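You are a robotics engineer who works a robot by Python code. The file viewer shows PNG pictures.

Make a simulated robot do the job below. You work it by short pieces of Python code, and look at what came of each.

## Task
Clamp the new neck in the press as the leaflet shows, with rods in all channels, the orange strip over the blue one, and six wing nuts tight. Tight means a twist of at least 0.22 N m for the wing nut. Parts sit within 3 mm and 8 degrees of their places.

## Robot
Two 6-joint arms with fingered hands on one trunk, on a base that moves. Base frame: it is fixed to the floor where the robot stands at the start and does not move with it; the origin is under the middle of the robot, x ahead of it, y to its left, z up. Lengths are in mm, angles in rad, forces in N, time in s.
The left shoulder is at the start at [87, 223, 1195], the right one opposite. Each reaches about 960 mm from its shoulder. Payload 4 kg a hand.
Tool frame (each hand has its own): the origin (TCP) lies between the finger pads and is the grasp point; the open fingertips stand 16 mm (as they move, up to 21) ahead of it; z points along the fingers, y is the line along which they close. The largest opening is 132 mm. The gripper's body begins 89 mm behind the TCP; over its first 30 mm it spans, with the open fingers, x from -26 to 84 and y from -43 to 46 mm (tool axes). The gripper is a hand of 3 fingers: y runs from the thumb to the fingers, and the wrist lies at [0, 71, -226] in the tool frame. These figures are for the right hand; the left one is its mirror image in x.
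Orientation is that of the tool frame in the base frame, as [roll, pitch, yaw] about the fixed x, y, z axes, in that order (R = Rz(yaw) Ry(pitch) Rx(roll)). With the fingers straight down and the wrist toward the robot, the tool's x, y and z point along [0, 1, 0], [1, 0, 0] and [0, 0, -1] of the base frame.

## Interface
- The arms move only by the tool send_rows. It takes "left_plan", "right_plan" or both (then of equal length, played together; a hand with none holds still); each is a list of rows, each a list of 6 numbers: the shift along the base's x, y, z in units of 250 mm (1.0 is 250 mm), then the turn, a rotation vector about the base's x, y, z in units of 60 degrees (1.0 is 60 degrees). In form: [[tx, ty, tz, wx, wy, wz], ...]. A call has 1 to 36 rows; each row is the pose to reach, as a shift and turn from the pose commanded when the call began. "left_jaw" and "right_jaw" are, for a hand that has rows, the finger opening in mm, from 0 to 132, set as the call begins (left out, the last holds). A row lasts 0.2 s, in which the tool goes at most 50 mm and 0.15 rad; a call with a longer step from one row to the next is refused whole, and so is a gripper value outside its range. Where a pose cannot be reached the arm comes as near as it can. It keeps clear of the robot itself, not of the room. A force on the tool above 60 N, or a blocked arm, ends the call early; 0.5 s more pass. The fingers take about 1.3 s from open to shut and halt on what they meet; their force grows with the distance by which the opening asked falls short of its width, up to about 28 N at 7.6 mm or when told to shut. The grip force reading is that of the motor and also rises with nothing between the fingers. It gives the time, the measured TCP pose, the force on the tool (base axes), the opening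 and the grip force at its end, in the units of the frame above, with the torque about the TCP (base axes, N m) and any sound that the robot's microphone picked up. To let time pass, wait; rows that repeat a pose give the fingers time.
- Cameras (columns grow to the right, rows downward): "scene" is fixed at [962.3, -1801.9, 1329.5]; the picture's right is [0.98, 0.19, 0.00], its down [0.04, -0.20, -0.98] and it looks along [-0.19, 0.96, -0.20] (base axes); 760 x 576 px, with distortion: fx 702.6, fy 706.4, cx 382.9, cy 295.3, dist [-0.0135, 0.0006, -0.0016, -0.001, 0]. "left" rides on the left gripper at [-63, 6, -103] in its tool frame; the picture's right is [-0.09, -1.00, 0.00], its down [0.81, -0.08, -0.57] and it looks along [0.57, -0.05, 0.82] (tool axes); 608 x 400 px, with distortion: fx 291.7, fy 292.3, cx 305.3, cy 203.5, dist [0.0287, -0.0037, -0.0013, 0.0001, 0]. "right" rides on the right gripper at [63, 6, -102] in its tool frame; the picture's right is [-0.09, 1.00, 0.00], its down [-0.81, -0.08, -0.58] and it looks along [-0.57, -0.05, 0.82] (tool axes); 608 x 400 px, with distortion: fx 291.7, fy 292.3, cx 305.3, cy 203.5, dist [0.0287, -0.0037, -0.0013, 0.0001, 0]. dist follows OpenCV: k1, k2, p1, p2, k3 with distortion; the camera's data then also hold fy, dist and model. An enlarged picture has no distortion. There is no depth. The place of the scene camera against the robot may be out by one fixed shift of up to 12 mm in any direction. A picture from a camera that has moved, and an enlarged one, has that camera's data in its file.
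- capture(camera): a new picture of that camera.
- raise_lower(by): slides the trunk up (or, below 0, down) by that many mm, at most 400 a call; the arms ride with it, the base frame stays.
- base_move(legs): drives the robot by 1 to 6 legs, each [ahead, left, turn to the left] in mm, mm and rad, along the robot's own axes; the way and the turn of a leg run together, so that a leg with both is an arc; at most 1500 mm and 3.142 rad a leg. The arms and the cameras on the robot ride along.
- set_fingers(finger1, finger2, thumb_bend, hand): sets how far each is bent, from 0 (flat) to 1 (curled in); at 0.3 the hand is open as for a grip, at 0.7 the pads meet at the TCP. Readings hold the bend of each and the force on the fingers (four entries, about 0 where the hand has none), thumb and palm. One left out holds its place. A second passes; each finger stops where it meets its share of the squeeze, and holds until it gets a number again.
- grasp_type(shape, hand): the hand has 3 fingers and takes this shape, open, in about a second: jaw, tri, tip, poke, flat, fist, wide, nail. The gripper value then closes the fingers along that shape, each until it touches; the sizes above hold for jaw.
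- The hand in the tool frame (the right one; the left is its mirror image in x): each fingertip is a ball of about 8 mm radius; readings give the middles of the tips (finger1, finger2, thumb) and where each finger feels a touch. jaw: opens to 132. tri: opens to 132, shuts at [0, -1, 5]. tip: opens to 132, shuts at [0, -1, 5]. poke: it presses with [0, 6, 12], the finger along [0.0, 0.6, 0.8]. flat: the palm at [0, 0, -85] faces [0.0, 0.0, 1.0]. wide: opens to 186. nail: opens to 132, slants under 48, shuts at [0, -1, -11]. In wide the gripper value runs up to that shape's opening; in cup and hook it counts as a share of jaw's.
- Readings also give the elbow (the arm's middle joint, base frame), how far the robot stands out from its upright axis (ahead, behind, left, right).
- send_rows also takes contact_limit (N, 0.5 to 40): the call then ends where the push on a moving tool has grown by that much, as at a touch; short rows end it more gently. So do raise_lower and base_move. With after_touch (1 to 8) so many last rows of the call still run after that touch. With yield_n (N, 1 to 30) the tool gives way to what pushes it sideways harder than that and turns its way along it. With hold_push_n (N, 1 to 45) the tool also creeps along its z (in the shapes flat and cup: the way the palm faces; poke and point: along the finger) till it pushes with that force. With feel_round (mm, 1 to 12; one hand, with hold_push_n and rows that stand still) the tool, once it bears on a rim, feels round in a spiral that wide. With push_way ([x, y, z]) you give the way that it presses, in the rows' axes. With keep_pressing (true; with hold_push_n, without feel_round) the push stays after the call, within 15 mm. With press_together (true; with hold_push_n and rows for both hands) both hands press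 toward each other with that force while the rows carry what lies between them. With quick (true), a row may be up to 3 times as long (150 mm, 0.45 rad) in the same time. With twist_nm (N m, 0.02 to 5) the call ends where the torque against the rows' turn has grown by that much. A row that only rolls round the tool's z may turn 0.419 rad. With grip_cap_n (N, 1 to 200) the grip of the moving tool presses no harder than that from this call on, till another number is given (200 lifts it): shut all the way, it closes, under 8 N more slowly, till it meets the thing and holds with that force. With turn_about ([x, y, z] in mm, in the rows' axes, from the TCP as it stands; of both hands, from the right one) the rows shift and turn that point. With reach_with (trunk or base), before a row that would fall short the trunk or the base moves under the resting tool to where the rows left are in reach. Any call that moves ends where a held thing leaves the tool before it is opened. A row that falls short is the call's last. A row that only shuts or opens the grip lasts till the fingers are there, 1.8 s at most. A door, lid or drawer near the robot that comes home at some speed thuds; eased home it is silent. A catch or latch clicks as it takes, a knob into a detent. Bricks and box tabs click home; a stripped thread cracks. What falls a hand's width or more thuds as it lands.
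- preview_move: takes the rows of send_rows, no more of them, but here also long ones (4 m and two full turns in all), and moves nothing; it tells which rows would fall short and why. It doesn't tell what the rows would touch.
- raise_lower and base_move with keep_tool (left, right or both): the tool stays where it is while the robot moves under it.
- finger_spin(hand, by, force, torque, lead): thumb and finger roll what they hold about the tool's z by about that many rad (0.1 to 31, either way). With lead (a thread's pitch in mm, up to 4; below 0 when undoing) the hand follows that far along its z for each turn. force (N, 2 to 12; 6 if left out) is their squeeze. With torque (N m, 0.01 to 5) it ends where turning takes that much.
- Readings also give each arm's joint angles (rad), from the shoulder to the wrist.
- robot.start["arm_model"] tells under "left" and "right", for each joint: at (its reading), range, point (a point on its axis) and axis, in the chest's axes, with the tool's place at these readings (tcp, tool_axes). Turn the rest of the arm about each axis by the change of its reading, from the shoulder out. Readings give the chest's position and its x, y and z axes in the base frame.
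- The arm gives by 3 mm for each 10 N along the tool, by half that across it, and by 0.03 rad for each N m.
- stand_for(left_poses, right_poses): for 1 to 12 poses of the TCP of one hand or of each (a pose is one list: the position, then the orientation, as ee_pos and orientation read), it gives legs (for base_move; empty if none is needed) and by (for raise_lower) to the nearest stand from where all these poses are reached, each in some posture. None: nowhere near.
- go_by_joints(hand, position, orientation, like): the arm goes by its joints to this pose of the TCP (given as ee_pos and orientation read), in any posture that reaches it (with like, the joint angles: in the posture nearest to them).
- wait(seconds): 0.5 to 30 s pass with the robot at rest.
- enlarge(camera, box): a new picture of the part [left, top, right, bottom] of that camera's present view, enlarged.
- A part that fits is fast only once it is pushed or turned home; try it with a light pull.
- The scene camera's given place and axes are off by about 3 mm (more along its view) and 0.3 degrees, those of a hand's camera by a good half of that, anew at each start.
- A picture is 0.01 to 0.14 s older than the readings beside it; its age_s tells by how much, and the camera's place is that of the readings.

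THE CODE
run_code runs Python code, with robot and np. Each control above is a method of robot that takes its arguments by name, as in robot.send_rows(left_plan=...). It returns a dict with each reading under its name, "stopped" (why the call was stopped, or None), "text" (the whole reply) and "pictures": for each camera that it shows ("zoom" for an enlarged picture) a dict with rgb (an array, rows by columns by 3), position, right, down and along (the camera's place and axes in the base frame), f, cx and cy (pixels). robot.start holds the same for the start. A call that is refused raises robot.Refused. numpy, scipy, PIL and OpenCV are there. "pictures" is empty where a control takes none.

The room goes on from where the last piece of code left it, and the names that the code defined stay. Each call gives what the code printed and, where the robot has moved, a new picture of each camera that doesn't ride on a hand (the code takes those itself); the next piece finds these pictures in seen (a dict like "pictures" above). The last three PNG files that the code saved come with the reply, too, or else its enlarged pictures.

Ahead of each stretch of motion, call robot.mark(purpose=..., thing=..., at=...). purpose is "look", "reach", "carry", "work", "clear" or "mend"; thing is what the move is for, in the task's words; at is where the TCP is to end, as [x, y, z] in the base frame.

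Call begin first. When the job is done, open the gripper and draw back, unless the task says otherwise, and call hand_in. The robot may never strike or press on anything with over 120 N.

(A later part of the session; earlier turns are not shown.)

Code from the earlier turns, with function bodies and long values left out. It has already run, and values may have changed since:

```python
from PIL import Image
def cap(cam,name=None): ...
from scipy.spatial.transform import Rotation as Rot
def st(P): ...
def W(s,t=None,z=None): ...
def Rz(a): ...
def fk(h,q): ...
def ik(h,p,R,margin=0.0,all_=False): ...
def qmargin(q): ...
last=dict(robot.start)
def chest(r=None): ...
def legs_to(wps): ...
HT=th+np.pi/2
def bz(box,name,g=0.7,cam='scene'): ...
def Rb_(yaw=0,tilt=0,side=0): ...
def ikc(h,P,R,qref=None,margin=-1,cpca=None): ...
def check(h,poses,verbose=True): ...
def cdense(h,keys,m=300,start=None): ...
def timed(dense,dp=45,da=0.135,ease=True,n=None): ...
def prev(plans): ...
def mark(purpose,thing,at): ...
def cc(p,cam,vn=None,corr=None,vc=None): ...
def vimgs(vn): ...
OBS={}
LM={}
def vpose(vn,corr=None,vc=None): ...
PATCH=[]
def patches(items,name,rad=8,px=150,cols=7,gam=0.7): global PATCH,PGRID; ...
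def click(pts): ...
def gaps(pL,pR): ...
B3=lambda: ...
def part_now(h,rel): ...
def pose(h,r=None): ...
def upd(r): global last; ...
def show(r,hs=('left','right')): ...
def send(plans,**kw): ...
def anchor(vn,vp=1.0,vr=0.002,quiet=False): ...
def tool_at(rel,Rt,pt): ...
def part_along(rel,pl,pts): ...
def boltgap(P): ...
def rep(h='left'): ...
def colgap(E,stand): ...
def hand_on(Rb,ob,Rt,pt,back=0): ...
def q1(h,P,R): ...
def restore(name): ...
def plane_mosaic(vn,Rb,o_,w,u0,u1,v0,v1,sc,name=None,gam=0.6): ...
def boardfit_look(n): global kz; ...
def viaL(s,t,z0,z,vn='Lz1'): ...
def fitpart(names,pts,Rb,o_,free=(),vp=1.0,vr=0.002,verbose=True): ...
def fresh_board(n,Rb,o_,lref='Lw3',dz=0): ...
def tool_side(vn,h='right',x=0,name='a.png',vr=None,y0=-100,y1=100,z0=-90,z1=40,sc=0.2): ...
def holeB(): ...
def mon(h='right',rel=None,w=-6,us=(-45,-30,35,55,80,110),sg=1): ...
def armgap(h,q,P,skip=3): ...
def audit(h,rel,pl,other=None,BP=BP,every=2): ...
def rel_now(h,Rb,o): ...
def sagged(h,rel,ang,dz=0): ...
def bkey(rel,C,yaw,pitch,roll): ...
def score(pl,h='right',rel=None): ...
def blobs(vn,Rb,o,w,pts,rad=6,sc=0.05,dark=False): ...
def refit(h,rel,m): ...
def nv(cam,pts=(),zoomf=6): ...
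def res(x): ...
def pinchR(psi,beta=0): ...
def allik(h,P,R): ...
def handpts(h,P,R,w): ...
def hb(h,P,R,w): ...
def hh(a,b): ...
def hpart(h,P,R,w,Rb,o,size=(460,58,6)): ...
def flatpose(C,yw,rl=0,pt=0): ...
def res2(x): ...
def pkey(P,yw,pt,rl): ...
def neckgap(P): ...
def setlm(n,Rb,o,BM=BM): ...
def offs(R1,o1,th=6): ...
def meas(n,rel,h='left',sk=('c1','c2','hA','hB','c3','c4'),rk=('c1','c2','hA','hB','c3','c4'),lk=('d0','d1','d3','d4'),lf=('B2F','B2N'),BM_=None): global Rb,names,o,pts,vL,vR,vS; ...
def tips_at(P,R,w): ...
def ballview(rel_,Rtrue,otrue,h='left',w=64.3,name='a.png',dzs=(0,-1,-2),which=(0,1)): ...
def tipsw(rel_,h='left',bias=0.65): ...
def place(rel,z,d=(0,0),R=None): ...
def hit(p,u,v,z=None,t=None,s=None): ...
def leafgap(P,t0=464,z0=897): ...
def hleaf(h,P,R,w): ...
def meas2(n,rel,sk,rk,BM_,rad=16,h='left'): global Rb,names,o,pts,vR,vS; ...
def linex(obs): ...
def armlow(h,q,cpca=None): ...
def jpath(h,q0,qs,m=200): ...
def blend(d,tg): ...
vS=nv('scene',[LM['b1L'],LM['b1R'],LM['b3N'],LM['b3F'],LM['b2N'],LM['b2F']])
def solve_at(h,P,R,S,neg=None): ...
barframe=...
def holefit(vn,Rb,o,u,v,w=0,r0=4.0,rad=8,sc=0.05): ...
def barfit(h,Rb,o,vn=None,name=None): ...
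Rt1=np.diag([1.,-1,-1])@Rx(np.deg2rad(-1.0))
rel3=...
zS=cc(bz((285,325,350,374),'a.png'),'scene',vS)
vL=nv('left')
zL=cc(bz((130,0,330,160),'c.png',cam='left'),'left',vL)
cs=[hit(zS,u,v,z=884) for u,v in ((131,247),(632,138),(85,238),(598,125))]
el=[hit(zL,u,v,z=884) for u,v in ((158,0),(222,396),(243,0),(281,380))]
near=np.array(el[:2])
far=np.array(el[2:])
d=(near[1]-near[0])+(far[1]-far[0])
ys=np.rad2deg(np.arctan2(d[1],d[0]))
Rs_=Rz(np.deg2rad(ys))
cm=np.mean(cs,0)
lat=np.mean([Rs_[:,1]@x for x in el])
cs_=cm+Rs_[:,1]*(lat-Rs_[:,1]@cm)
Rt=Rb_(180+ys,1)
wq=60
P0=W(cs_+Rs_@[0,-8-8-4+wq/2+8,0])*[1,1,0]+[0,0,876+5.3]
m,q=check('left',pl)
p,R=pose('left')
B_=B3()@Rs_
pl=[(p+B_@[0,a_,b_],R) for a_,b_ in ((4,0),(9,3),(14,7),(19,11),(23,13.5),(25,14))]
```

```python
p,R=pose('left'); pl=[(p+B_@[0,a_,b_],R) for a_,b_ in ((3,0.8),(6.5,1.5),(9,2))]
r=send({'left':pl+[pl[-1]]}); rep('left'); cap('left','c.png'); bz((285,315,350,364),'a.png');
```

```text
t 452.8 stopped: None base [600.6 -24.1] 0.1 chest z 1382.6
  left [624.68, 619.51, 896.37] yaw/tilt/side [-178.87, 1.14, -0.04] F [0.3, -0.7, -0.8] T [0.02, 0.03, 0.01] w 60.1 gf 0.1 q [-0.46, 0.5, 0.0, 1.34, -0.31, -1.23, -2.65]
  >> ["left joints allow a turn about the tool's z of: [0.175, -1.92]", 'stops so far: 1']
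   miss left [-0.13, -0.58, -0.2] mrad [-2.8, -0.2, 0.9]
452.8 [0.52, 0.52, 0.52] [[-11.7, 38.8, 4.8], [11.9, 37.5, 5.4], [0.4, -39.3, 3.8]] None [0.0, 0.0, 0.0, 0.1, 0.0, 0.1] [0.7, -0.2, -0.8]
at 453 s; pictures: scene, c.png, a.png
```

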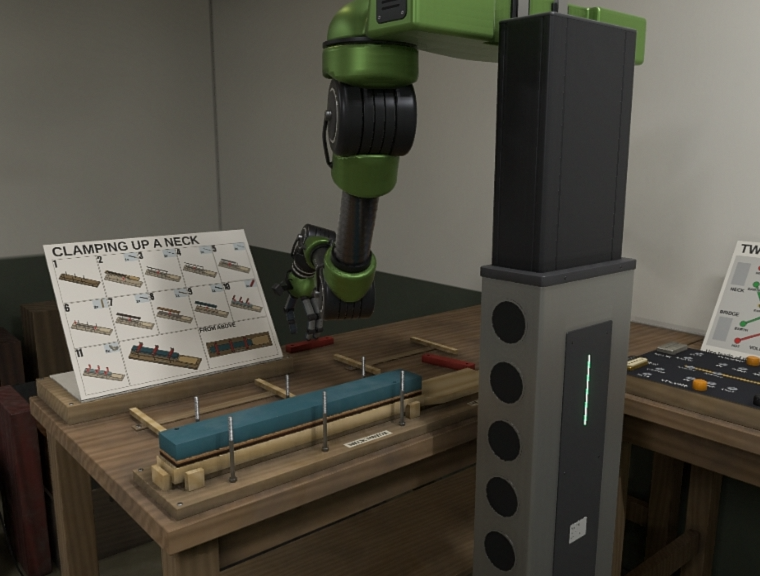

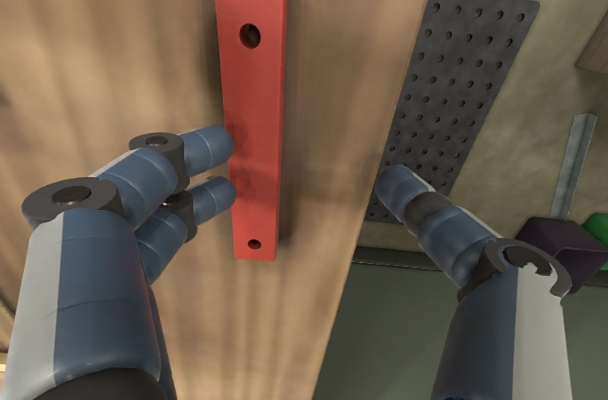

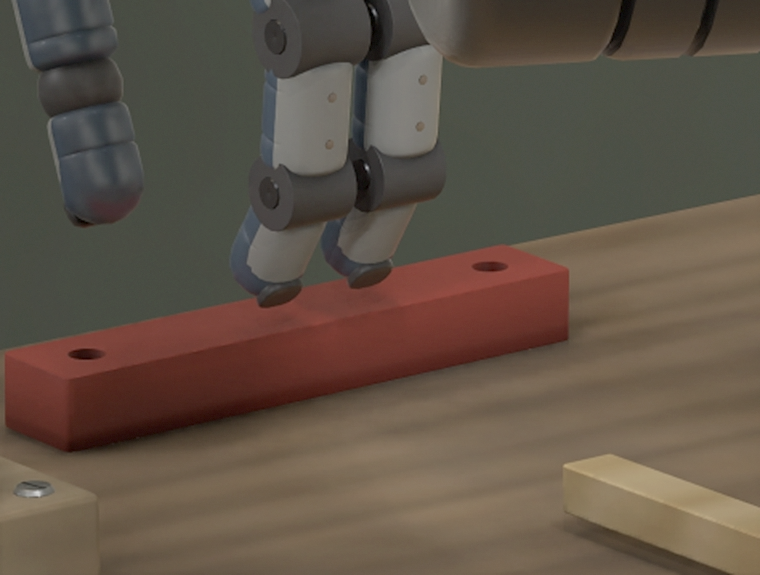

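```python
vL=nv('left'); pL=vimgs(vL)[0]; a,b=hit(pL,250,35,z=876),hit(pL,254,244,z=876); print(a,b)
Rb1,ob1=barframe((a+b)/2,np.rad2deg(np.arctan2(*(b-a)[[1,0]]))); Rb1,ob1=barfit('left',Rb1,ob1)
tL=hand_on(Rb1,ob1,Rt1,np.array([0,-0.5,1.8])); p,R=pose('left')
pl=timed(cdense('left',[(tL[0]+[0,0,19],tL[1]),(tL[0]+[0,0,9],tL[1]),tL]),dp=10)
print([hpart('left',a_,b_,40,Rb1,ob1-Rb1@[65,0,0],(130,24,16)) for a_,b_ in pl])
r=send({'left':pl},left_jaw=36); rep('left'); Rb1,ob1=barfit('left',Rb1,ob1); p,R=pose('left'); tp=np.array([Rb1.T@(st(p+R@v)-ob1) for v in last['left_fingertips']]); print(tp.round(1).tolist())
if tp[:,2].max()<-2 and last.get('left_touch') is None:
    r=send({'left':[pose('left')]},left_jaw=0,grip_cap_n=5); rep('left'); rel1=(pose('left'),*barfit('left',Rb1,ob1))
```

```text
[576.3 593.5 876. ] [680.2 595.8 876. ]
   holes [[-51.6, -0.05, 3.9], [52.25, 0.3, 3.9]] shift [ 0.4  0.1 -0.2]
[6.1, 6.5, 11.0, 7.3, 6.4, 6.4]
t 454.5 stopped: None base [600.6 -24.1] 0.1 chest z 1382.6
  left [626.41, 594.45, 878.56] yaw/tilt/side [-178.34, 1.08, -0.03] F [0.4, 0.2, -0.3] T [-0.02, -0.01, 0.02] w 35.4 gf 0.0 q [-0.49, 0.44, 0.0, 1.39, -0.34, -1.23, -2.61]
  >> ["left joints allow a turn about the tool's z of: [0.349, -2.269]", 'stops so far: 1']
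   miss left [-2.27, 0.19, 0.94] mrad [-1.4, -0.5, 3.5]
454.5 [0.59, 0.59, 0.59] [[-11.9, 26.3, 5.9], [11.8, 25.8, 6.6], [-0.4, -27.7, 4.2]] None [0.0, 0.0, 0.0, 0.0, 0.1, 0.1] [0.1, 0.4, -0.3]
   holes [[-54.2, -1.55, 3.9], [49.45, -1.65, 3.9]] shift [-2.2 -1.6 -0.4]
[[-11.9, -25.1, -2.3], [11.8, -24.5, -3.0], [-0.6, 29.0, -1.6]]
at 455 s; pictures: scene, 3106_zoom.png, 3111_zoom.png, 3112_zoom.png
```

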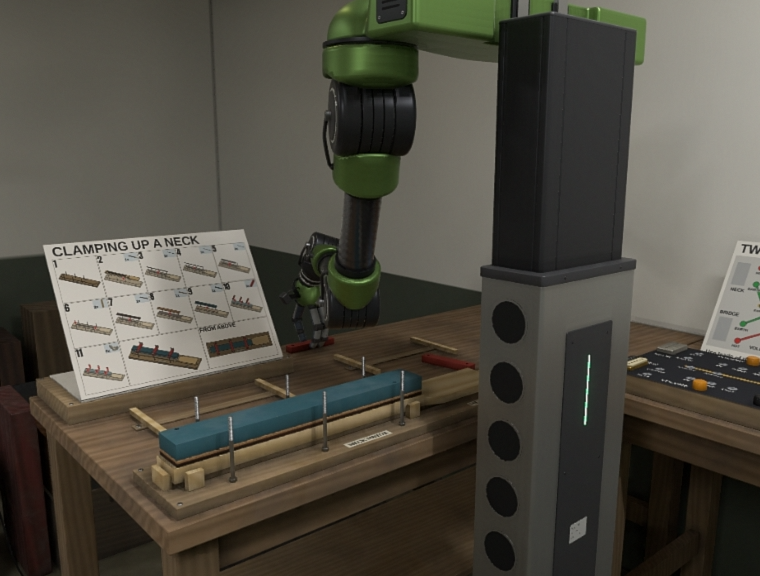

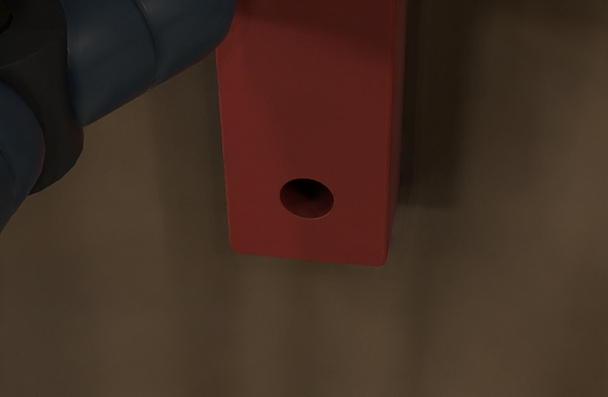

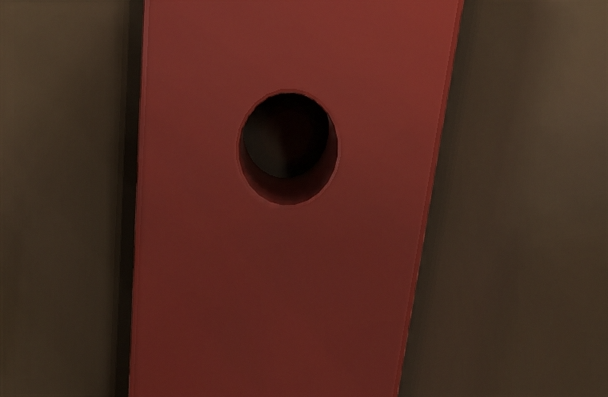

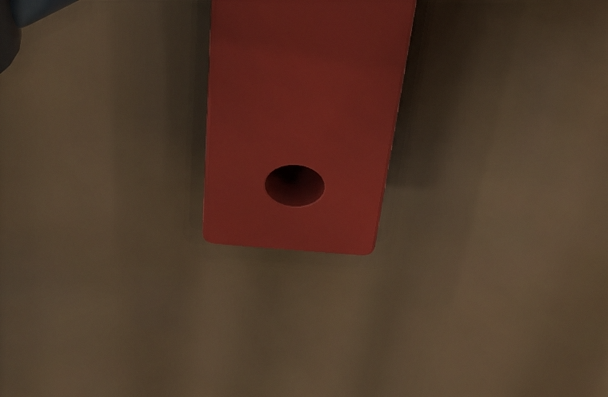

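```python
p,R=pose('left'); r=send({'left':[(p+B3()@[0,-1.6,-1.9],R)]}); Rb1,ob1=barfit('left',Rb1,ob1); p,R=pose('left'); tp=np.array([Rb1.T@(st(p+R@v)-ob1) for v in last['left_fingertips']]); print(tp.round(1).tolist())
r=send({'left':[pose('left')]},left_jaw=0,grip_cap_n=5); rep('left'); rel1=(pose('left'),*barfit('left',Rb1,ob1))
p,R=pose('left'); mark('carry','red bars',W(119,100,1000)); r=send({'left':[(p+[0,0,d],R) for d in (2,6,10,12,12,12,12)]}); rep('left'); rel1=(pose('left'),*barfit('left',*part_now('left',rel1))); cap('left','c.png'); bz((285,315,350,364),'a.png');
```

```text
t 455.2 stopped: None base [600.6 -24.1] 0.1 chest z 1382.6
  left [629.42, 594.48, 876.73] yaw/tilt/side [-178.4, 1.03, 0.01] F [0.6, -0.3, 0.5] T [0.02, -0.01, 0.01] w 35.4 gf 0.1 q [-0.49, 0.43, 0.0, 1.38, -0.34, -1.22, -2.6]
  >> ["left joints allow a turn about the tool's z of: [0.349, -2.269]", 'stops so far: 1']
   miss left [3.0, 1.63, 0.06] mrad [0.9, 0.6, -1.1]
   holes [[-49.2, 0.85, 4.0], [55.65, 0.75, 4.0]] shift [2.7 0.8 0.8]
[[-11.6, -25.9, -5.0], [12.1, -25.3, -5.7], [-0.3, 28.1, -4.3]]
t 456.4 stopped: None base [600.6 -24.1] 0.1 chest z 1382.5
  left [629.5, 594.51, 876.42] yaw/tilt/side [-178.41, 1.04, 0.01] F [0.3, -0.4, -0.5] T [-0.01, 0.0, 0.01] w 20.0 gf 4.7 q [-0.49, 0.43, 0.0, 1.38, -0.34, -1.22, -2.6]
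  >> ["left joints allow a turn about the tool's z of: [0.349, -2.269]", 'stops so far: 1']
   miss left [0.08, 0.03, -0.3] mrad [-0.2, 0.0, -0.2]
456.4 [0.64, 0.64, 0.63] [[-12.6, 17.2, 4.6], [12.9, 17.1, 6.0], [0.2, -20.0, 3.9]] [[-11.8, 10.7, 5.3], [12.0, 10.3, 5.1], [0.1, -13.1, 4.1]] [2.4, 2.8, 0.0, 0.0, 5.0, 0.0] [0.5, 0.0, -0.5]
   holes [[-52.0, 1.7, 4.0], [52.1, 2.05, 3.9]] shift [-0.   1.9  0.1]
t 457.9 stopped: None base [600.6 -24.1] 0.1 chest z 1382.6
  left [628.03, 593.83, 888.16] yaw/tilt/side [-178.29, 1.18, -0.13] F [-0.1, 0.4, -0.9] T [-0.02, -0.0, -0.02] w 20.1 gf 5.2 q [-0.49, 0.44, 0.0, 1.41, -0.33, -1.25, -2.62]
  >> ["left joints allow a turn about the tool's z of: [0.349, -1.745]", 'stops so far: 1']
   miss left [-1.47, -0.68, -0.26] mrad [-2.3, -2.4, 2.2]
457.9 [0.64, 0.64, 0.63] [[-12.6, 17.2, 4.6], [12.9, 17.1, 6.0], [0.2, -20.0, 3.9]] [[-12.1, 10.7, 4.1], [13.0, 10.8, 6.5], [-0.3, -13.1, 4.1]] [2.5, 2.5, 0.0, 0.0, 4.9, 0.1] [-0.4, 0.2, -0.9]
   holes [[-51.95, 0.2, 4.0], [51.35, -0.05, 3.9]] shift [ 0.1  0.1 -0.7]
at 458 s; pictures: scene, c.png, a.png
```

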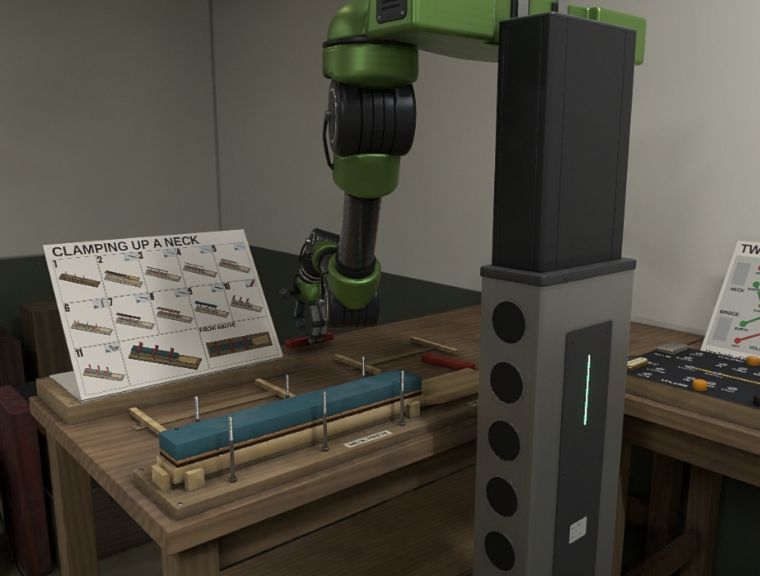

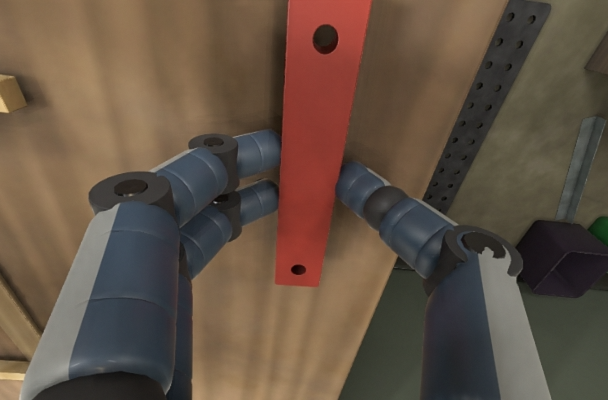

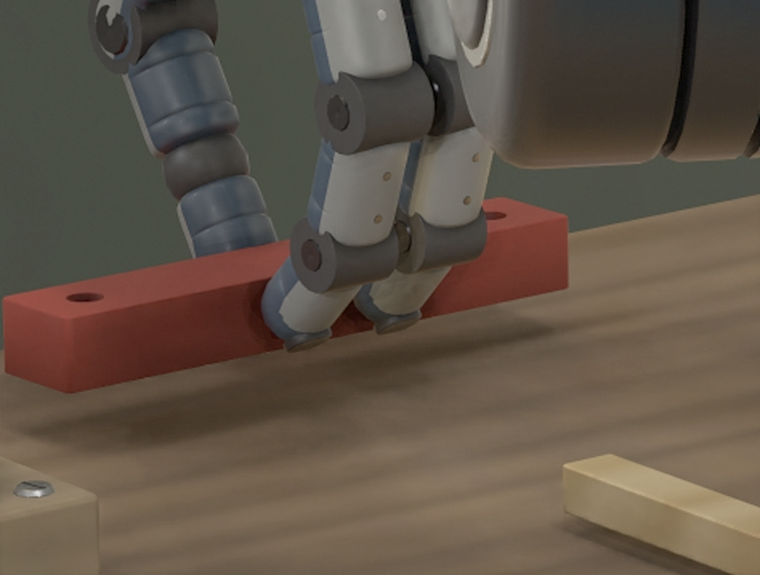

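```python
def yrange(h,P,S,m=0.08):
    c=(W(*S),Rz(HT)); ok=[]
    for y in range(-180,180,10):
        o=[q for q in ik(h,c[1].T@(W(P)-c[0]),c[1].T@Rb_(y),-1,all_=True) if q[3]>0.3 and q[5]<0 and qmargin(q)>m and colgap(st(c[1]@fk(h,q)[2]+c[0]),S)>-5]
        ok.append('-' if not o else ('+' if o[0][6]>0 else 'n'))
    return ''.join(ok)
print(' '*22+'-180     -90      0        90')
for S in ((600,-228,1581),(600,-290,1581),(560,-260,1581)):
    print(S)
    for h,P in (('left',(119,48,985)),('left',(119,152,985)),('left',(279,48,985)),('left',(279,152,985)),('left',(790,57,888)),('left',(874,107,888)),('right',(279,48,985)),('right',(279,152,985)),('right',(439,48,985)),('right',(439,152,985)),('right',(790,57,888)),('right',(874,107,888)),('right',(779,272,877))):
        print(f'{h[0]} {str(P):19}',yrange(h,P,S))
```

```text
-180     -90      0        90
(600, -228, 1581)
l (119, 48, 985)      +++++--nnnnnnnnn----------------++++
l (119, 152, 985)     ++++-nnnnnnnnnn---------------++++++
l (279, 48, 985)      ------nnnnnnn----------------+------
l (279, 152, 985)     ++-nnnnnnnnn----------------++++++++
l (790, 57, 888)      nnnnnnnnnnnn+++++++++++++++++--nnnnn
l (874, 107, 888)     nn--------------------++++++++-nnnnn
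r (279, 48, 985)      nnnnnnn-++++++++++++-----------nnnnn
r (279, 152, 985)     nnnnnn-++++++++-------------------nn
r (439, 48, 985)      nnnnnn--++++++++++--------------nnnn
r (439, 152, 985)     nnnnn--++++++++++-------------nnnnnn
r (790, 57, 888)      n-++++++++++++-----------nnnnnnnnnnn
r (874, 107, 888)     ++++++++++++-----------nnnnnnnnnnnn-
r (779, 272, 877)     --++++++++++++++++--nnnnnnnnnnnnnnnn
(600, -290, 1581)
l (119, 48, 985)      ++++--nnnnnnnnn----------------+++++
l (119, 152, 985)     +++--nnnnnnnnnn--------------+++++++
l (279, 48, 985)      ---nnnnnnnnnn----------------+++++--
l (279, 152, 985)     +--nnnnnnnnn----------------++++++++
l (790, 57, 888)      nnnnnnnnn--------+++++++++++++-nnnnn
l (874, 107, 888)     -------------------------+++++-nnnnn
r (279, 48, 985)      nnnnnn--+++++++++----------------nnn
r (279, 152, 985)     nnnnn--+++++------------------------
r (439, 48, 985)      nnnnn--++++++++++--------------nnnnn
r (439, 152, 985)     nnnn--++++++++++++----------nnnnnnnn
r (790, 57, 888)      n-++++++++++++----------nnnnnnnnnnnn
r (874, 107, 888)     +++++++++++++----------nnnnnnnnnnnn-
r (779, 272, 877)     --+++++++++++++--------nnnnnnnnnnnnn
(560, -260, 1581)
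l (119, 48, 985)      ++++--nnnnnnnnn----------------+++++
l (119, 152, 985)     +++--nnnnnnnnn---------------+++++++
l (279, 48, 985)      ---nnnnnnnnn----------------++------
l (279, 152, 985)     +-nnnnnnnnnn---------------+++++++++
l (790, 57, 888)      nnnnnn------------++++++++++++-nnnnn
l (874, 107, 888)     ---------------------------+++-nnn--
r (279, 48, 985)      nnnnnn--+++++++++++++++----nnnnnnnnn
r (279, 152, 985)     nnnnn--+++++++++----------------nnnn
r (439, 48, 985)      nnnnn--++++++++++--------------nnnnn
r (439, 152, 985)     nnnn--+++++++++++-------------nnnnnn
r (790, 57, 888)      -++++++++++++-----------nnnnnnnnnnnn
r (874, 107, 888)     ++++++++++++----------nnnnnnnnnnnn-+
r (779, 272, 877)     -++++++++++++++++++nnnnnnnnnnnnnnnnn
at 458 s; pictures: none, as the robot has not moved
```

```python
r=upd(robot.raise_lower(by=198)); show(r,('left','right'))
if r['stopped'] is None:
    r=upd(robot.base_move(legs=legs_to([(600,-240,HT)]))); show(r,('left','right'))
rep('left'); rep('right')
rel1=(pose('left'),*barfit('left',*part_now('left',rel1))); rel3=(pose('right'),*barfit('right',*part_now('right',rel3))); cap('left','c.png'); cap('right','b.png'); cap('scene','a.png');
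```

```text
t 460.8 stopped: None base [600.6 -24.1] 0.1 chest z 1578.7
  left [629.26, 594.56, 1084.91] yaw/tilt/side [-178.34, 1.04, -0.07] F [-0.7, -0.3, -1.1] T [-0.0, 0.04, 0.0] w 20.1 gf 5.3 q [-0.49, 0.44, 0.0, 1.41, -0.33, -1.25, -2.62]
  right [1342.5, 510.6, 1143.08] yaw/tilt/side [-155.69, 0.91, -0.1] F [0.3, -0.2, -0.8] T [0.01, -0.03, -0.02] w 20.4 gf 7.5 q [0.96, 0.95, 0.0, 0.67, 0.67, -1.48, 1.75]
  >> ['stops so far: 1']
t 463.4 stopped: None base [ 599.1 -237.1] 0.4 chest z 1579.9
  left [627.81, 383.11, 1085.17] yaw/tilt/side [-178.21, 0.87, 0.07] F [0.1, -0.7, -1.7] T [-0.04, 0.0, -0.01] w 20.1 gf 5.3 q [-0.49, 0.44, 0.0, 1.42, -0.34, -1.25, -2.62]
  right [1341.95, 299.76, 1142.77] yaw/tilt/side [-155.71, 0.93, -0.2] F [-0.2, -0.1, -0.7] T [-0.01, 0.01, 0.01] w 20.4 gf 7.5 q [0.96, 0.95, 0.0, 0.68, 0.67, -1.49, 1.75]
  >> ['stops so far: 1']
463.4 [0.64, 0.64, 0.63] [[-10.9, 17.5, 4.8], [12.9, 17.1, 6.0], [0.2, -20.0, 3.9]] [[-11.7, 10.9, 5.5], [11.8, 11.2, 5.2], [0.2, -13.2, 3.8]] [2.3, 2.9, 0.0, 0.0, 5.1, 0.0] [0.6, -0.4, -1.7]
463.4 [0.64, 0.64, 0.63] [[11.8, 17.4, 5.1], [-12.2, 16.6, 5.0], [-0.3, -18.7, 3.8]] [[11.5, 10.5, 5.7], [-11.4, 11.0, 4.5], [-0.6, -12.8, 3.8]] [3.5, 3.5, 0.0, 0.1, 6.9, 0.0] [0.0, -0.2, -0.7]
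   holes [[-52.05, -0.55, 4.0], [52.5, 0.0, 4.0]] shift [-0.1 -0.3  0.6]
   holes [[-50.75, 0.75, 3.9], [52.15, 0.95, 3.9]] shift [ 0.   0.9 -1.1]
at 463 s; pictures: scene, c.png, b.png, a.png
```

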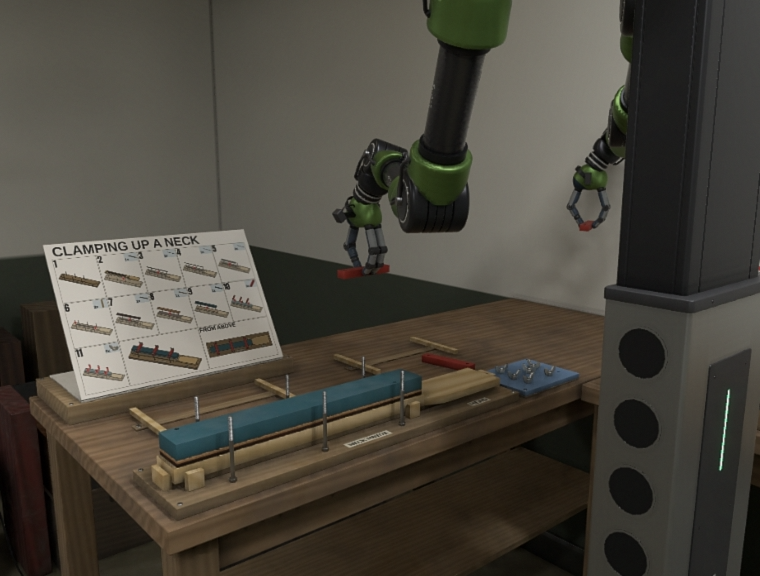

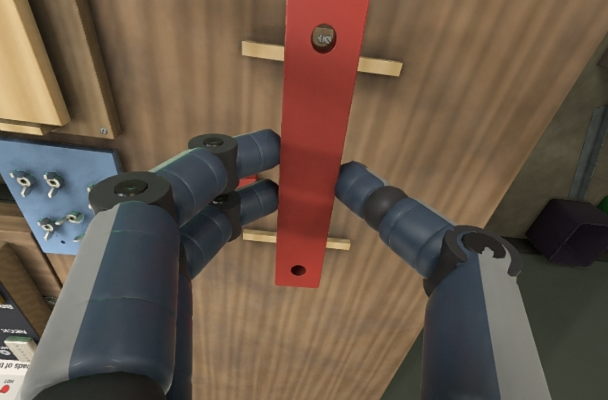

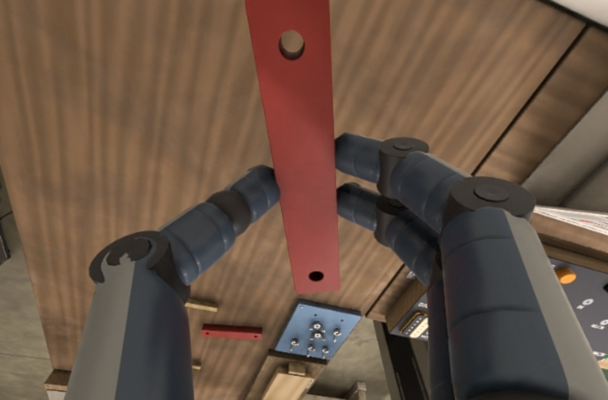

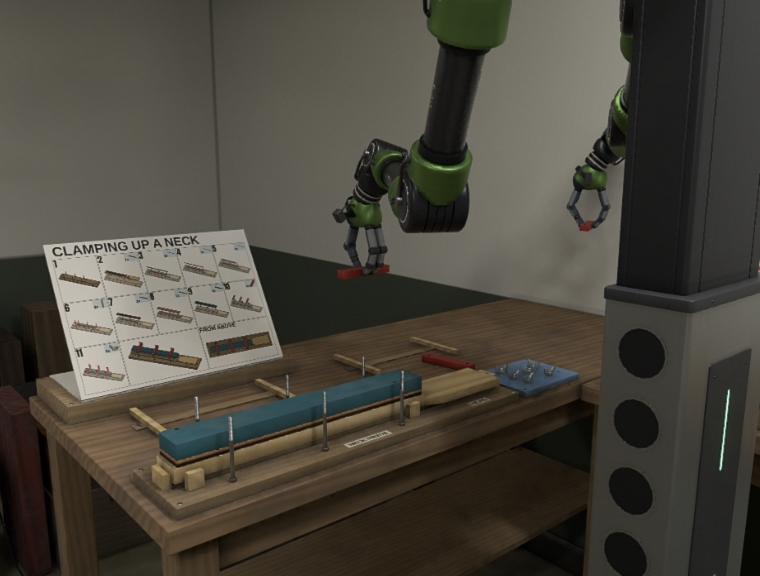

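```python
cp,ca=chest()
def barsite(i):
    a,b=st(LM['B%dN'%i]),st(LM['B%dF'%i]); return Rz(np.arctan2(*(b-a)[[1,0]])),(a+b)/2
def bar_to(rel,i,z,d=(0,0),dyaw=0):
    R_,c=barsite(i); return tool_at(rel,Rz(np.deg2rad(dyaw))@R_,[c[0]+d[0],c[1]+d[1],z])
dL=cdense('left',[bar_to(rel1,1,1065,(300,190),-55),bar_to(rel1,1,1030,(70,55),-10),bar_to(rel1,1,1012,(5,3)),bar_to(rel1,1,998)])
dR=cdense('right',[bar_to(rel3,3,1085,(560,215),-45),bar_to(rel3,3,1040,(190,80),-12),bar_to(rel3,3,1014,(12,4)),bar_to(rel3,3,998)])
plR=timed(dR,dp=36); plL=timed(dL,n=len(plR)); check('left',plL); check('right',plR); g=gaps(plL,plR)
BB=[[u,v,w] for u in range(-65,66,5) for v in (-12,12) for w in (0,-16)]
for h,rel,pl in (('left',rel1,plL),('right',rel3,plR)):
    A_=part_along(rel,pl,BB); print(min(round(boltgap(a)) for a in A_[:-3]),min(round(leafgap(a)) for a in A_),min(armlow(h,ikc(h,*x))[:2] for x in pl[:-4]))
if g>15 and prev({'left':plL,'right':plR}):
    r=send({'left':plL,'right':plR}); rep('left'); rep('right')
    rel1=(pose('left'),*barfit('left',*part_now('left',rel1))); rel3=(pose('right'),*barfit('right',*part_now('right',rel3))); cap('left','c.png'); cap('right','b.png'); bz((160,340,440,480),'a.png')
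```

```text
left: 29 rows, min margin 0.40 at 0, max dq 0.06, elbow z>= 1204, end q [0.65, -0.17, 0.0, 1.91, -0.54, -1.32, -2.2]
  right: 29 rows, min margin 0.33 at 7, max dq 0.17, elbow z>= 1203, end q [-0.89, 0.05, 0.0, 1.68, 0.42, -1.2, 2.43]
  arm gap 123 at 28
33 171 (46, 323)
54 289 (82, 319)
every row is in reach
t 470.6 stopped: None base [ 599.1 -237.1] 0.4 chest z 1579.4
  left [119.89, 98.65, 998.1] yaw/tilt/side [-90.41, 0.98, 0.23] F [-0.1, 0.0, -1.1] T [-0.01, 0.01, -0.02] w 20.1 gf 5.1 q [0.63, -0.17, 0.0, 1.92, -0.55, -1.34, -2.2]
  right [440.25, 97.37, 998.65] yaw/tilt/side [-90.3, 1.2, -0.39] F [0.5, 0.0, -1.5] T [-0.03, -0.01, -0.04] w 20.3 gf 7.4 q [-0.89, 0.05, 0.0, 1.69, 0.43, -1.21, 2.42]
  >> ["left joints allow a turn about the tool's z of: [0.524, -1.047]", "right joints allow a turn about the tool's z of: [0.349, -1.396]", 'stops so far: 1']
   miss left [-0.46, -1.6, -0.06] mrad [-3.9, 1.0, -5.5]
   miss right [-0.09, -3.05, -0.22] mrad [2.4, -3.4, 1.3]
470.6 [0.64, 0.64, 0.63] [[-10.9, 17.5, 4.8], [12.9, 17.1, 6.0], [0.2, -20.0, 3.9]] [[-11.9, 11.4, 4.6], [10.6, 11.3, 5.3], [-0.5, -13.1, 3.6]] [2.3, 2.6, 0.0, 0.0, 4.9, 0.1] [-0.1, -0.1, -1.1]
470.6 [0.64, 0.64, 0.63] [[11.8, 17.4, 5.1], [-12.2, 16.6, 5.0], [-0.3, -18.7, 3.8]] [[12.5, 11.1, 5.6], [-11.5, 10.4, 4.6], [-0.5, -13.9, 3.2]] [3.1, 3.1, 0.1, 0.0, 6.3, 0.0] [0.3, 0.4, -1.5]
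   holes [[-52.0, -0.1, 3.9], [51.85, 0.15, 3.9]] shift [ 0.   0.  -0.1]
   holes [[-51.15, 0.15, 3.9], [52.25, 0.1, 4.0]] shift [ 0.2  0.1 -0.6]
at 471 s; pictures: scene, c.png, b.png, a.png
```

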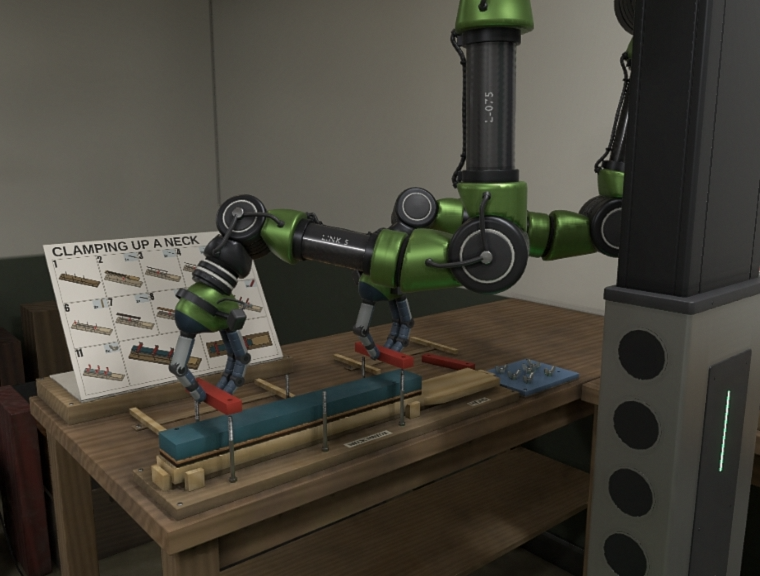

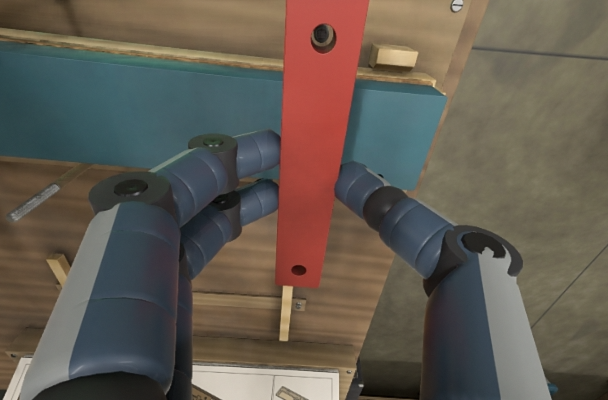

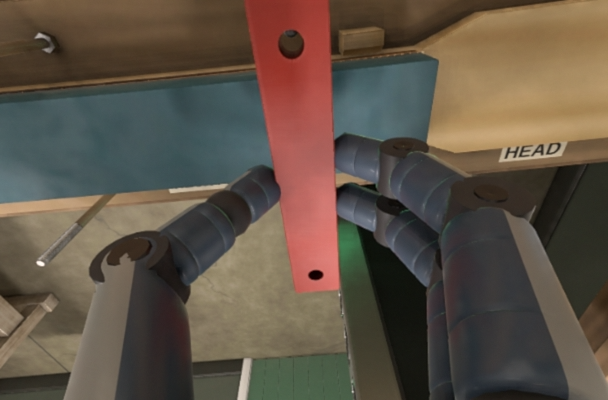

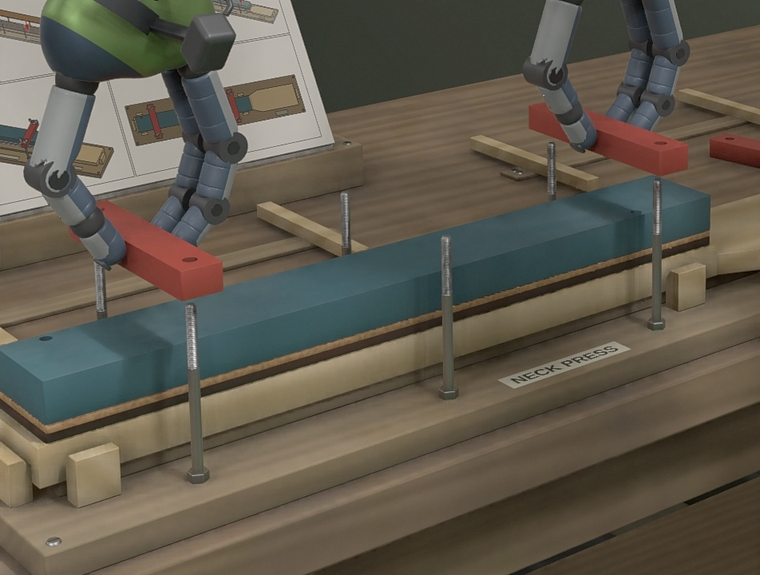

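```python
RM={'hN':(-52,0,0),'hF':(52,0,0),'t1':(-65,12,0),'t2':(-65,-12,0),'t3':(65,12,0),'t4':(65,-12,0),'l1':(-65,12,-16),'l2':(-65,-12,-16),'l3':(65,12,-16)}
def barlook(n,h,rel,fx,sk=('hN','t1','l1','l2','t3')):
    Rb,o=part_now(h,rel); setlm(n,Rb,o,RM)
    vH=nv(h,[LM[n+k] for k in ('hN','hF')]+[LM[k] for k in fx]); vS=nv('scene',[LM[n+k] for k in sk])
    return vH,vS,Rb,o,[(k,vH) for k in fx]+[(n+k,vS) for k in sk]
vL,vS1,Rq1,oq1,it1=barlook('r1','left',rel1,('B1N','sHN','B2F')); vR,vS3,Rq3,oq3,it3=barlook('r3','right',rel3,('B3F','B2N'),sk=('hN','t1','l1','l2','t3'))
patches(it1+it3,'a.png',rad=7,px=240,cols=5)
```

```text
at 471 s; pictures: a.png
```

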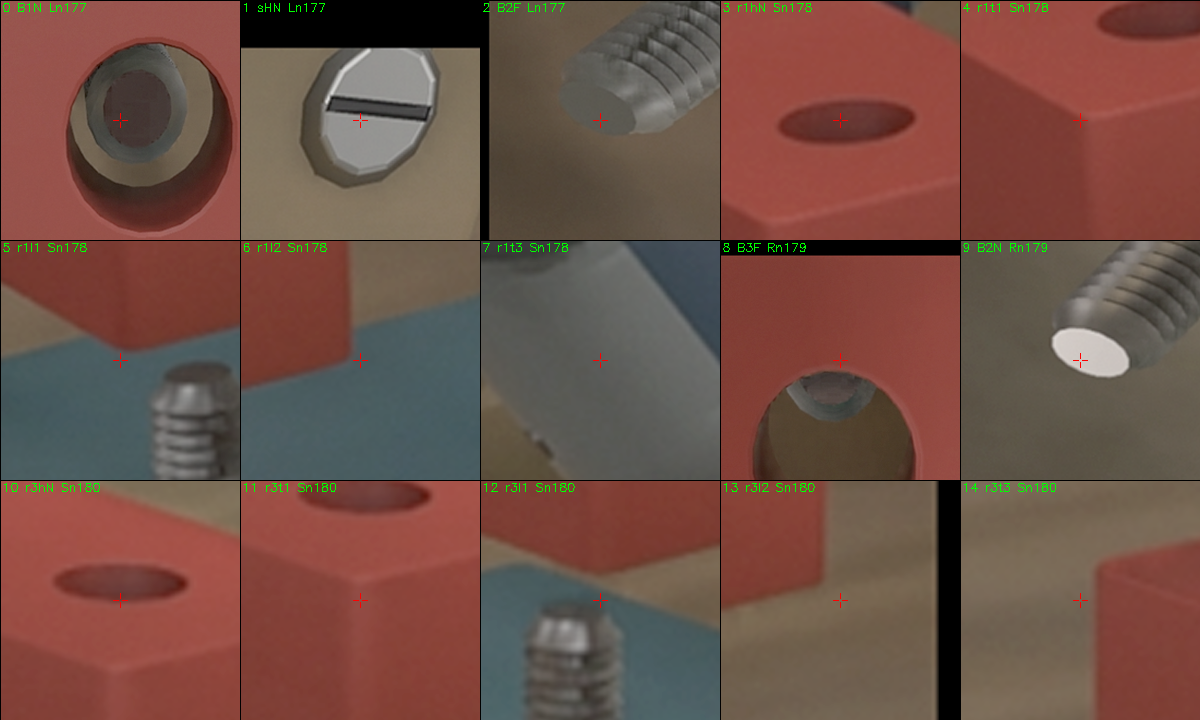

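```python
import inspect
print([(i,p[0],p[1]) for i,p in enumerate(PATCH)])
click([(138,108),(380,109),(598,107),(846,121),(1090,118),(126,352),(352,357),(831,387),(1090,352),(121,582),(358,580),(598,577),(824,581),(1096,567)])
anchor(vL); anchor(vR)
for h,vn,Rq,oq,i in (('left',vL,Rq1,oq1,1),('right',vR,Rq3,oq3,3)):
    R2,o2=barfit(h,Rq,oq,vn=vn)
    Rs,c=barsite(i)
    print(h,'model',oq.round(2),'fit',o2.round(2),'site',c.round(2),'yaw',np.rad2deg(np.arctan2(R2[1,0],R2[0,0])).round(2),np.rad2deg(np.arctan2(Rs[1,0],Rs[0,0])).round(2),'u',R2[:,0].round(4))
    for k,u in (('N',-52),('F',52)): print('  ',k,(R2@[u,0,0]+o2).round(2),st(LM['B%d%s'%(i,k)]).round(2))
    globals()['Rf%d'%i],globals()['of%d'%i]=R2,o2
im=[vimgs(vL)[0]['rgb'],vimgs(vR)[0]['rgb']]
Image.fromarray(np.hstack(im)).save('a.png')
```

```text
[(0, 'B1N', 'Ln177'), (1, 'sHN', 'Ln177'), (2, 'B2F', 'Ln177'), (3, 'r1hN', 'Sn178'), (4, 'r1t1', 'Sn178'), (5, 'r1l1', 'Sn178'), (6, 'r1l2', 'Sn178'), (7, 'r1t3', 'Sn178'), (8, 'B3F', 'Rn179'), (9, 'B2N', 'Rn179'), (10, 'r3hN', 'Sn180'), (11, 'r3t1', 'Sn180'), (12, 'r3l1', 'Sn180'), (13, 'r3l2', 'Sn180'), (14, 'r3t3', 'Sn180')]
Ln177 3 pts [-1.01, 0.36, 0.56] [-0.6, 1.6, -1.8] res [-0.5, -0.4, 0.2, 0.2, 0.3, 0.3]
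Rn179 2 pts [0.69, -0.4, -1.95] [-0.0, 1.1, -2.7] res [-0.1, -0.5, 0.2, 0.5]
   holes [[-51.25, -0.9, 3.9], [52.55, -0.6, 4.0]] shift [ 0.8 -0.7 -0.2]
left model [118.7  98.4 997.8] fit [119.5  99.2 997.6] site [119.2 100.  973.8] yaw 90.01 90.02 u [-0.  1. -0.]
   N [119.5  47.2 997.8] [119.2  47.9 973.7]
   F [119.5 151.2 997.4] [119.2 152.1 974. ]
   holes [[-52.25, -1.0, 4.0], [53.25, -0.7, 4.0]] shift [ 1.4 -0.9  1.5]
right model [438.8  96.8 997.2] fit [439.6  98.2 998.7] site [439.   99.7 974. ] yaw 90.0 89.8 u [-0.  1.  0.]
   N [439.6  46.2 998.5] [438.8  47.6 974. ]
   F [439.6 150.2 998.8] [439.2 151.7 973.9]
at 471 s; pictures: a.png
```

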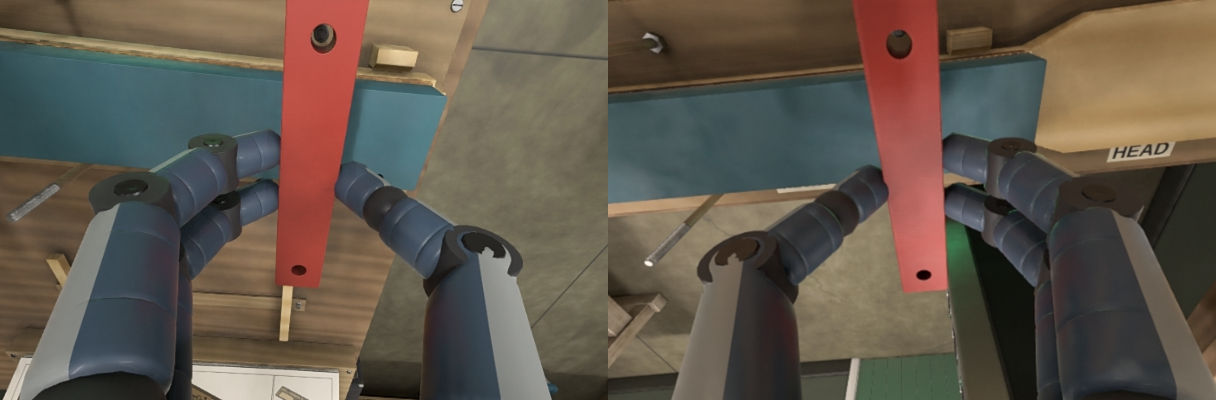

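```python
def addholes(n,vn,Rb,o,sg=0.0012):
    c,Rc=vpose(vn)
    for k,u in (('hN',-52),('hF',52)):
        a=holefit(vn,Rb,o,u,0); Y=Rc.T@(W(Rb@[a[0],a[1],0]+o)-c); OBS[(n+k,vn)]=(Y[:2]/Y[2],sg)
def barfull(n,vn,Rb,o,i):
    addholes(n,vn,Rb,o)
    R2,o2=fitpart([n+k for k in RM],list(RM.values()),Rb,o,free=(vn,))
    print(n,'fit',o2.round(2),'u',R2[:,0].round(4),'w',R2[:,2].round(4))
    for k,u in (('N',-52),('F',52)): print('  ',k,'hole bottom',(R2@[u,0,-16]+o2).round(2),'bolt',st(LM['B%d%s'%(i,k)]).round(2))
    return R2,o2
print([v[1] for k,v in OBS.items() if k[1]==vL])
Rf1,of1=barfull('r1',vL,Rq1,oq1,1); Rf3,of3=barfull('r3',vR,Rq3,oq3,3)
print(Rq1[:,2].round(4),Rq3[:,2].round(4))
```

```text
[0.0004567513559805881, 0.00045594437478627613, 0.00045649072753209706]
res [0.0, -0.8, 0.1, 0.1, 0.2, 0.1, -0.7, -0.7, -0.6, 0.8, 2.6, 0.8, -0.7, -0.4, 0.1, 0.1, 0.3, 0.3] {'Ln177': [-0.93, 0.4, 0.59]}
r1 fit [119.4  99.2 997.5] u [-0.  1. -0.] w [0. 0. 1.]
   N hole bottom [119.2  47.2 981.7] bolt [119.2  47.9 973.7]
   F hole bottom [119.2 151.2 981.4] bolt [119.2 152.1 974. ]
res [-0.5, -0.6, -0.4, -0.7, 1.0, 0.7, 0.1, -0.5, -3.0, -0.0, -0.6, 0.1, 2.2, 0.4, -0.4, -1.1, 0.1, 0.9] {'Rn179': [0.93, -0.45, -1.62]}
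r3 fit [439.7  98.  998.3] u [0. 1. 0.] w [ 0. -0.  1.]
   N hole bottom [439.4  46.1 981.9] bolt [438.8  47.6 974. ]
   F hole bottom [439.7 150.1 982.6] bolt [439.2 151.7 973.9]
[0. 0. 1.] [-0. -0.  1.]
at 471 s; pictures: none, as the robot has not moved
```

```python
rel1=(pose('left'),Rf1,of1); rel3=(pose('right'),Rf3,of3)
def lev(Rf,i):  # keep present lean if tiny
    return barsite(i)[0]
tL=bar_to(rel1,1,992.2); tR=bar_to(rel3,3,992.2)
print(st(tL[0]).round(2),st(tR[0]).round(2),Rot.from_matrix(tL[1]@pose('left')[1].T).as_rotvec().round(4),Rot.from_matrix(tR[1]@pose('right')[1].T).as_rotvec().round(4))
mark('carry','red bars',tL[0])
send({'left':timed(cdense('left',[tL]),n=2),'right':timed(cdense('right',[tR]),n=2)})
a1=barlook('r1b','left',rel1,('B1N','sHN','B2F')); a3=barlook('r3b','right',rel3,('B3F','B2N'))
patches(a1[4]+a3[4],'a.png',rad=6,px=240,cols=5)
```

```text
[119.7  99.4 992.8] [439.5  99.1 992.6] [ 0. -0.  0.] [ 0. -0. -0.]
t 471.4 stopped: None base [ 599.1 -237.1] 0.4 chest z 1579.4
  left [119.34, 98.14, 993.03] yaw/tilt/side [-90.35, 1.51, -0.19] F [0.3, 0.3, -0.9] T [0.01, -0.01, -0.03] w 20.1 gf 4.7 q [0.64, -0.17, 0.0, 1.9, -0.53, -1.32, -2.2]
  right [439.07, 99.65, 993.17] yaw/tilt/side [-90.17, 1.67, 0.02] F [0.0, -0.2, -0.6] T [0.04, 0.0, 0.0] w 20.3 gf 6.5 q [-0.88, 0.06, 0.0, 1.66, 0.43, -1.2, 2.41]
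  >> ["left joints allow a turn about the tool's z of: [0.524, -1.047]", "right joints allow a turn about the tool's z of: [0.349, -1.396]", 'stops so far: 1']
   miss left [-0.37, -1.28, 0.26] mrad [3.8, 5.2, 1.1]
   miss right [-0.43, 0.59, 0.57] mrad [0.5, 1.9, 2.4]
at 471 s; pictures: scene, a.png
```

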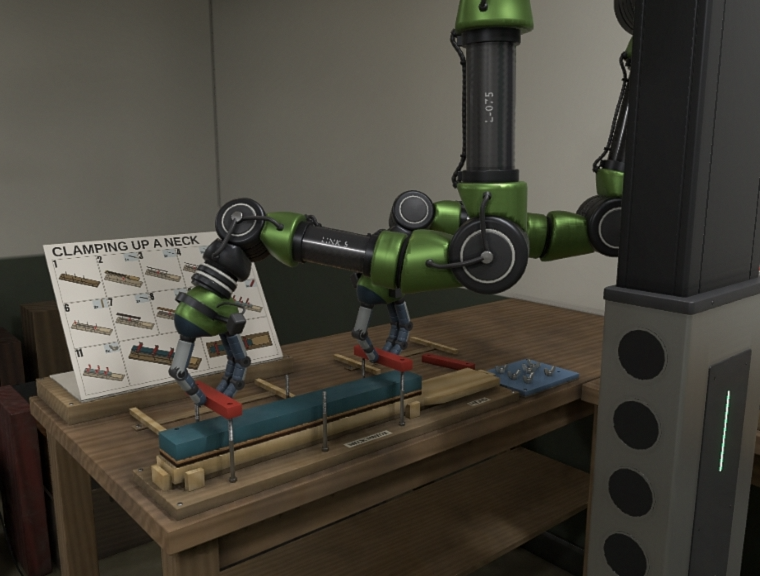

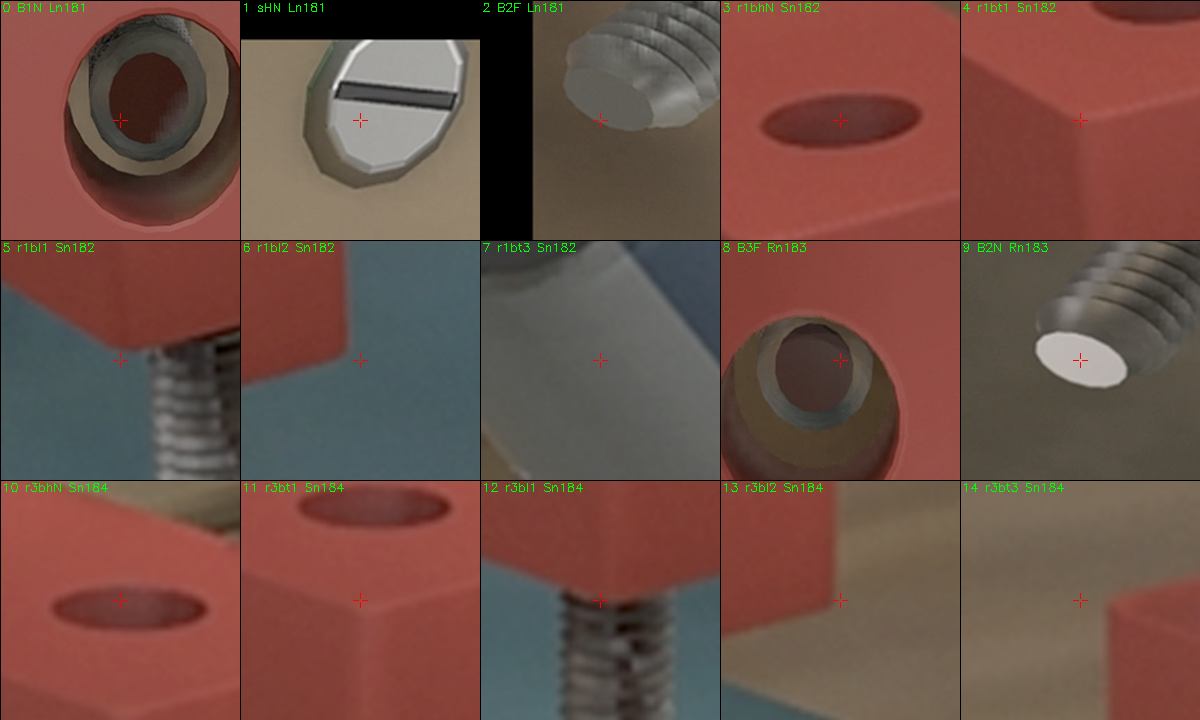

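```python
click([(148,98),(397,96),(609,98),(841,121),(1087,121),(122,350),(348,353),(814,368),(1081,360),(130,608),(365,600),(603,601),(835,603),(1107,604)])
anchor(a1[0]); anchor(a3[0])
Rf1,of1=barfull('r1b',a1[0],a1[2],a1[3],1); Rf3,of3=barfull('r3b',a3[0],a3[2],a3[3],3)
```

```text
Ln181 3 pts [-1.23, 0.61, 0.68] [-1.2, 0.2, -1.9] res [-0.3, -0.4, -0.0, 0.2, 0.2, 0.3]
Rn183 2 pts [1.28, 0.06, -0.89] [-0.2, -1.2, 2.2] res [0.5, 0.2, -0.3, -0.2]
res [0.2, -0.9, 0.1, 0.2, 0.2, 0.1, -1.1, -1.1, -0.3, 1.2, 2.5, 1.0, -0.4, -0.5, -0.1, 0.1, 0.2, 0.2] {'Ln181': [-1.17, 0.66, 0.7]}
r1b fit [119.2  99.1 992.5] u [-0.  1.  0.] w [ 0. -0.  1.]
   N hole bottom [119.1  47.2 976.3] bolt [119.2  47.9 973.7]
   F hole bottom [119.1 151.2 976.8] bolt [119.2 152.1 974. ]
res [-0.3, -0.8, -1.0, 0.0, 0.7, -0.2, 0.3, -0.1, -1.7, -0.1, 0.0, -0.1, 1.8, 1.1, 0.4, 0.1, -0.2, 0.0] {'Rn183': [1.29, 0.02, -0.84]}
r3b fit [438.7  99.5 992.6] u [ 0.  1. -0.] w [0. 0. 1.]
   N hole bottom [438.1  47.5 976.8] bolt [438.8  47.6 974. ]
   F hole bottom [438.8 151.5 976.5] bolt [439.2 151.7 973.9]
at 471 s; pictures: none, as the robot has not moved
```

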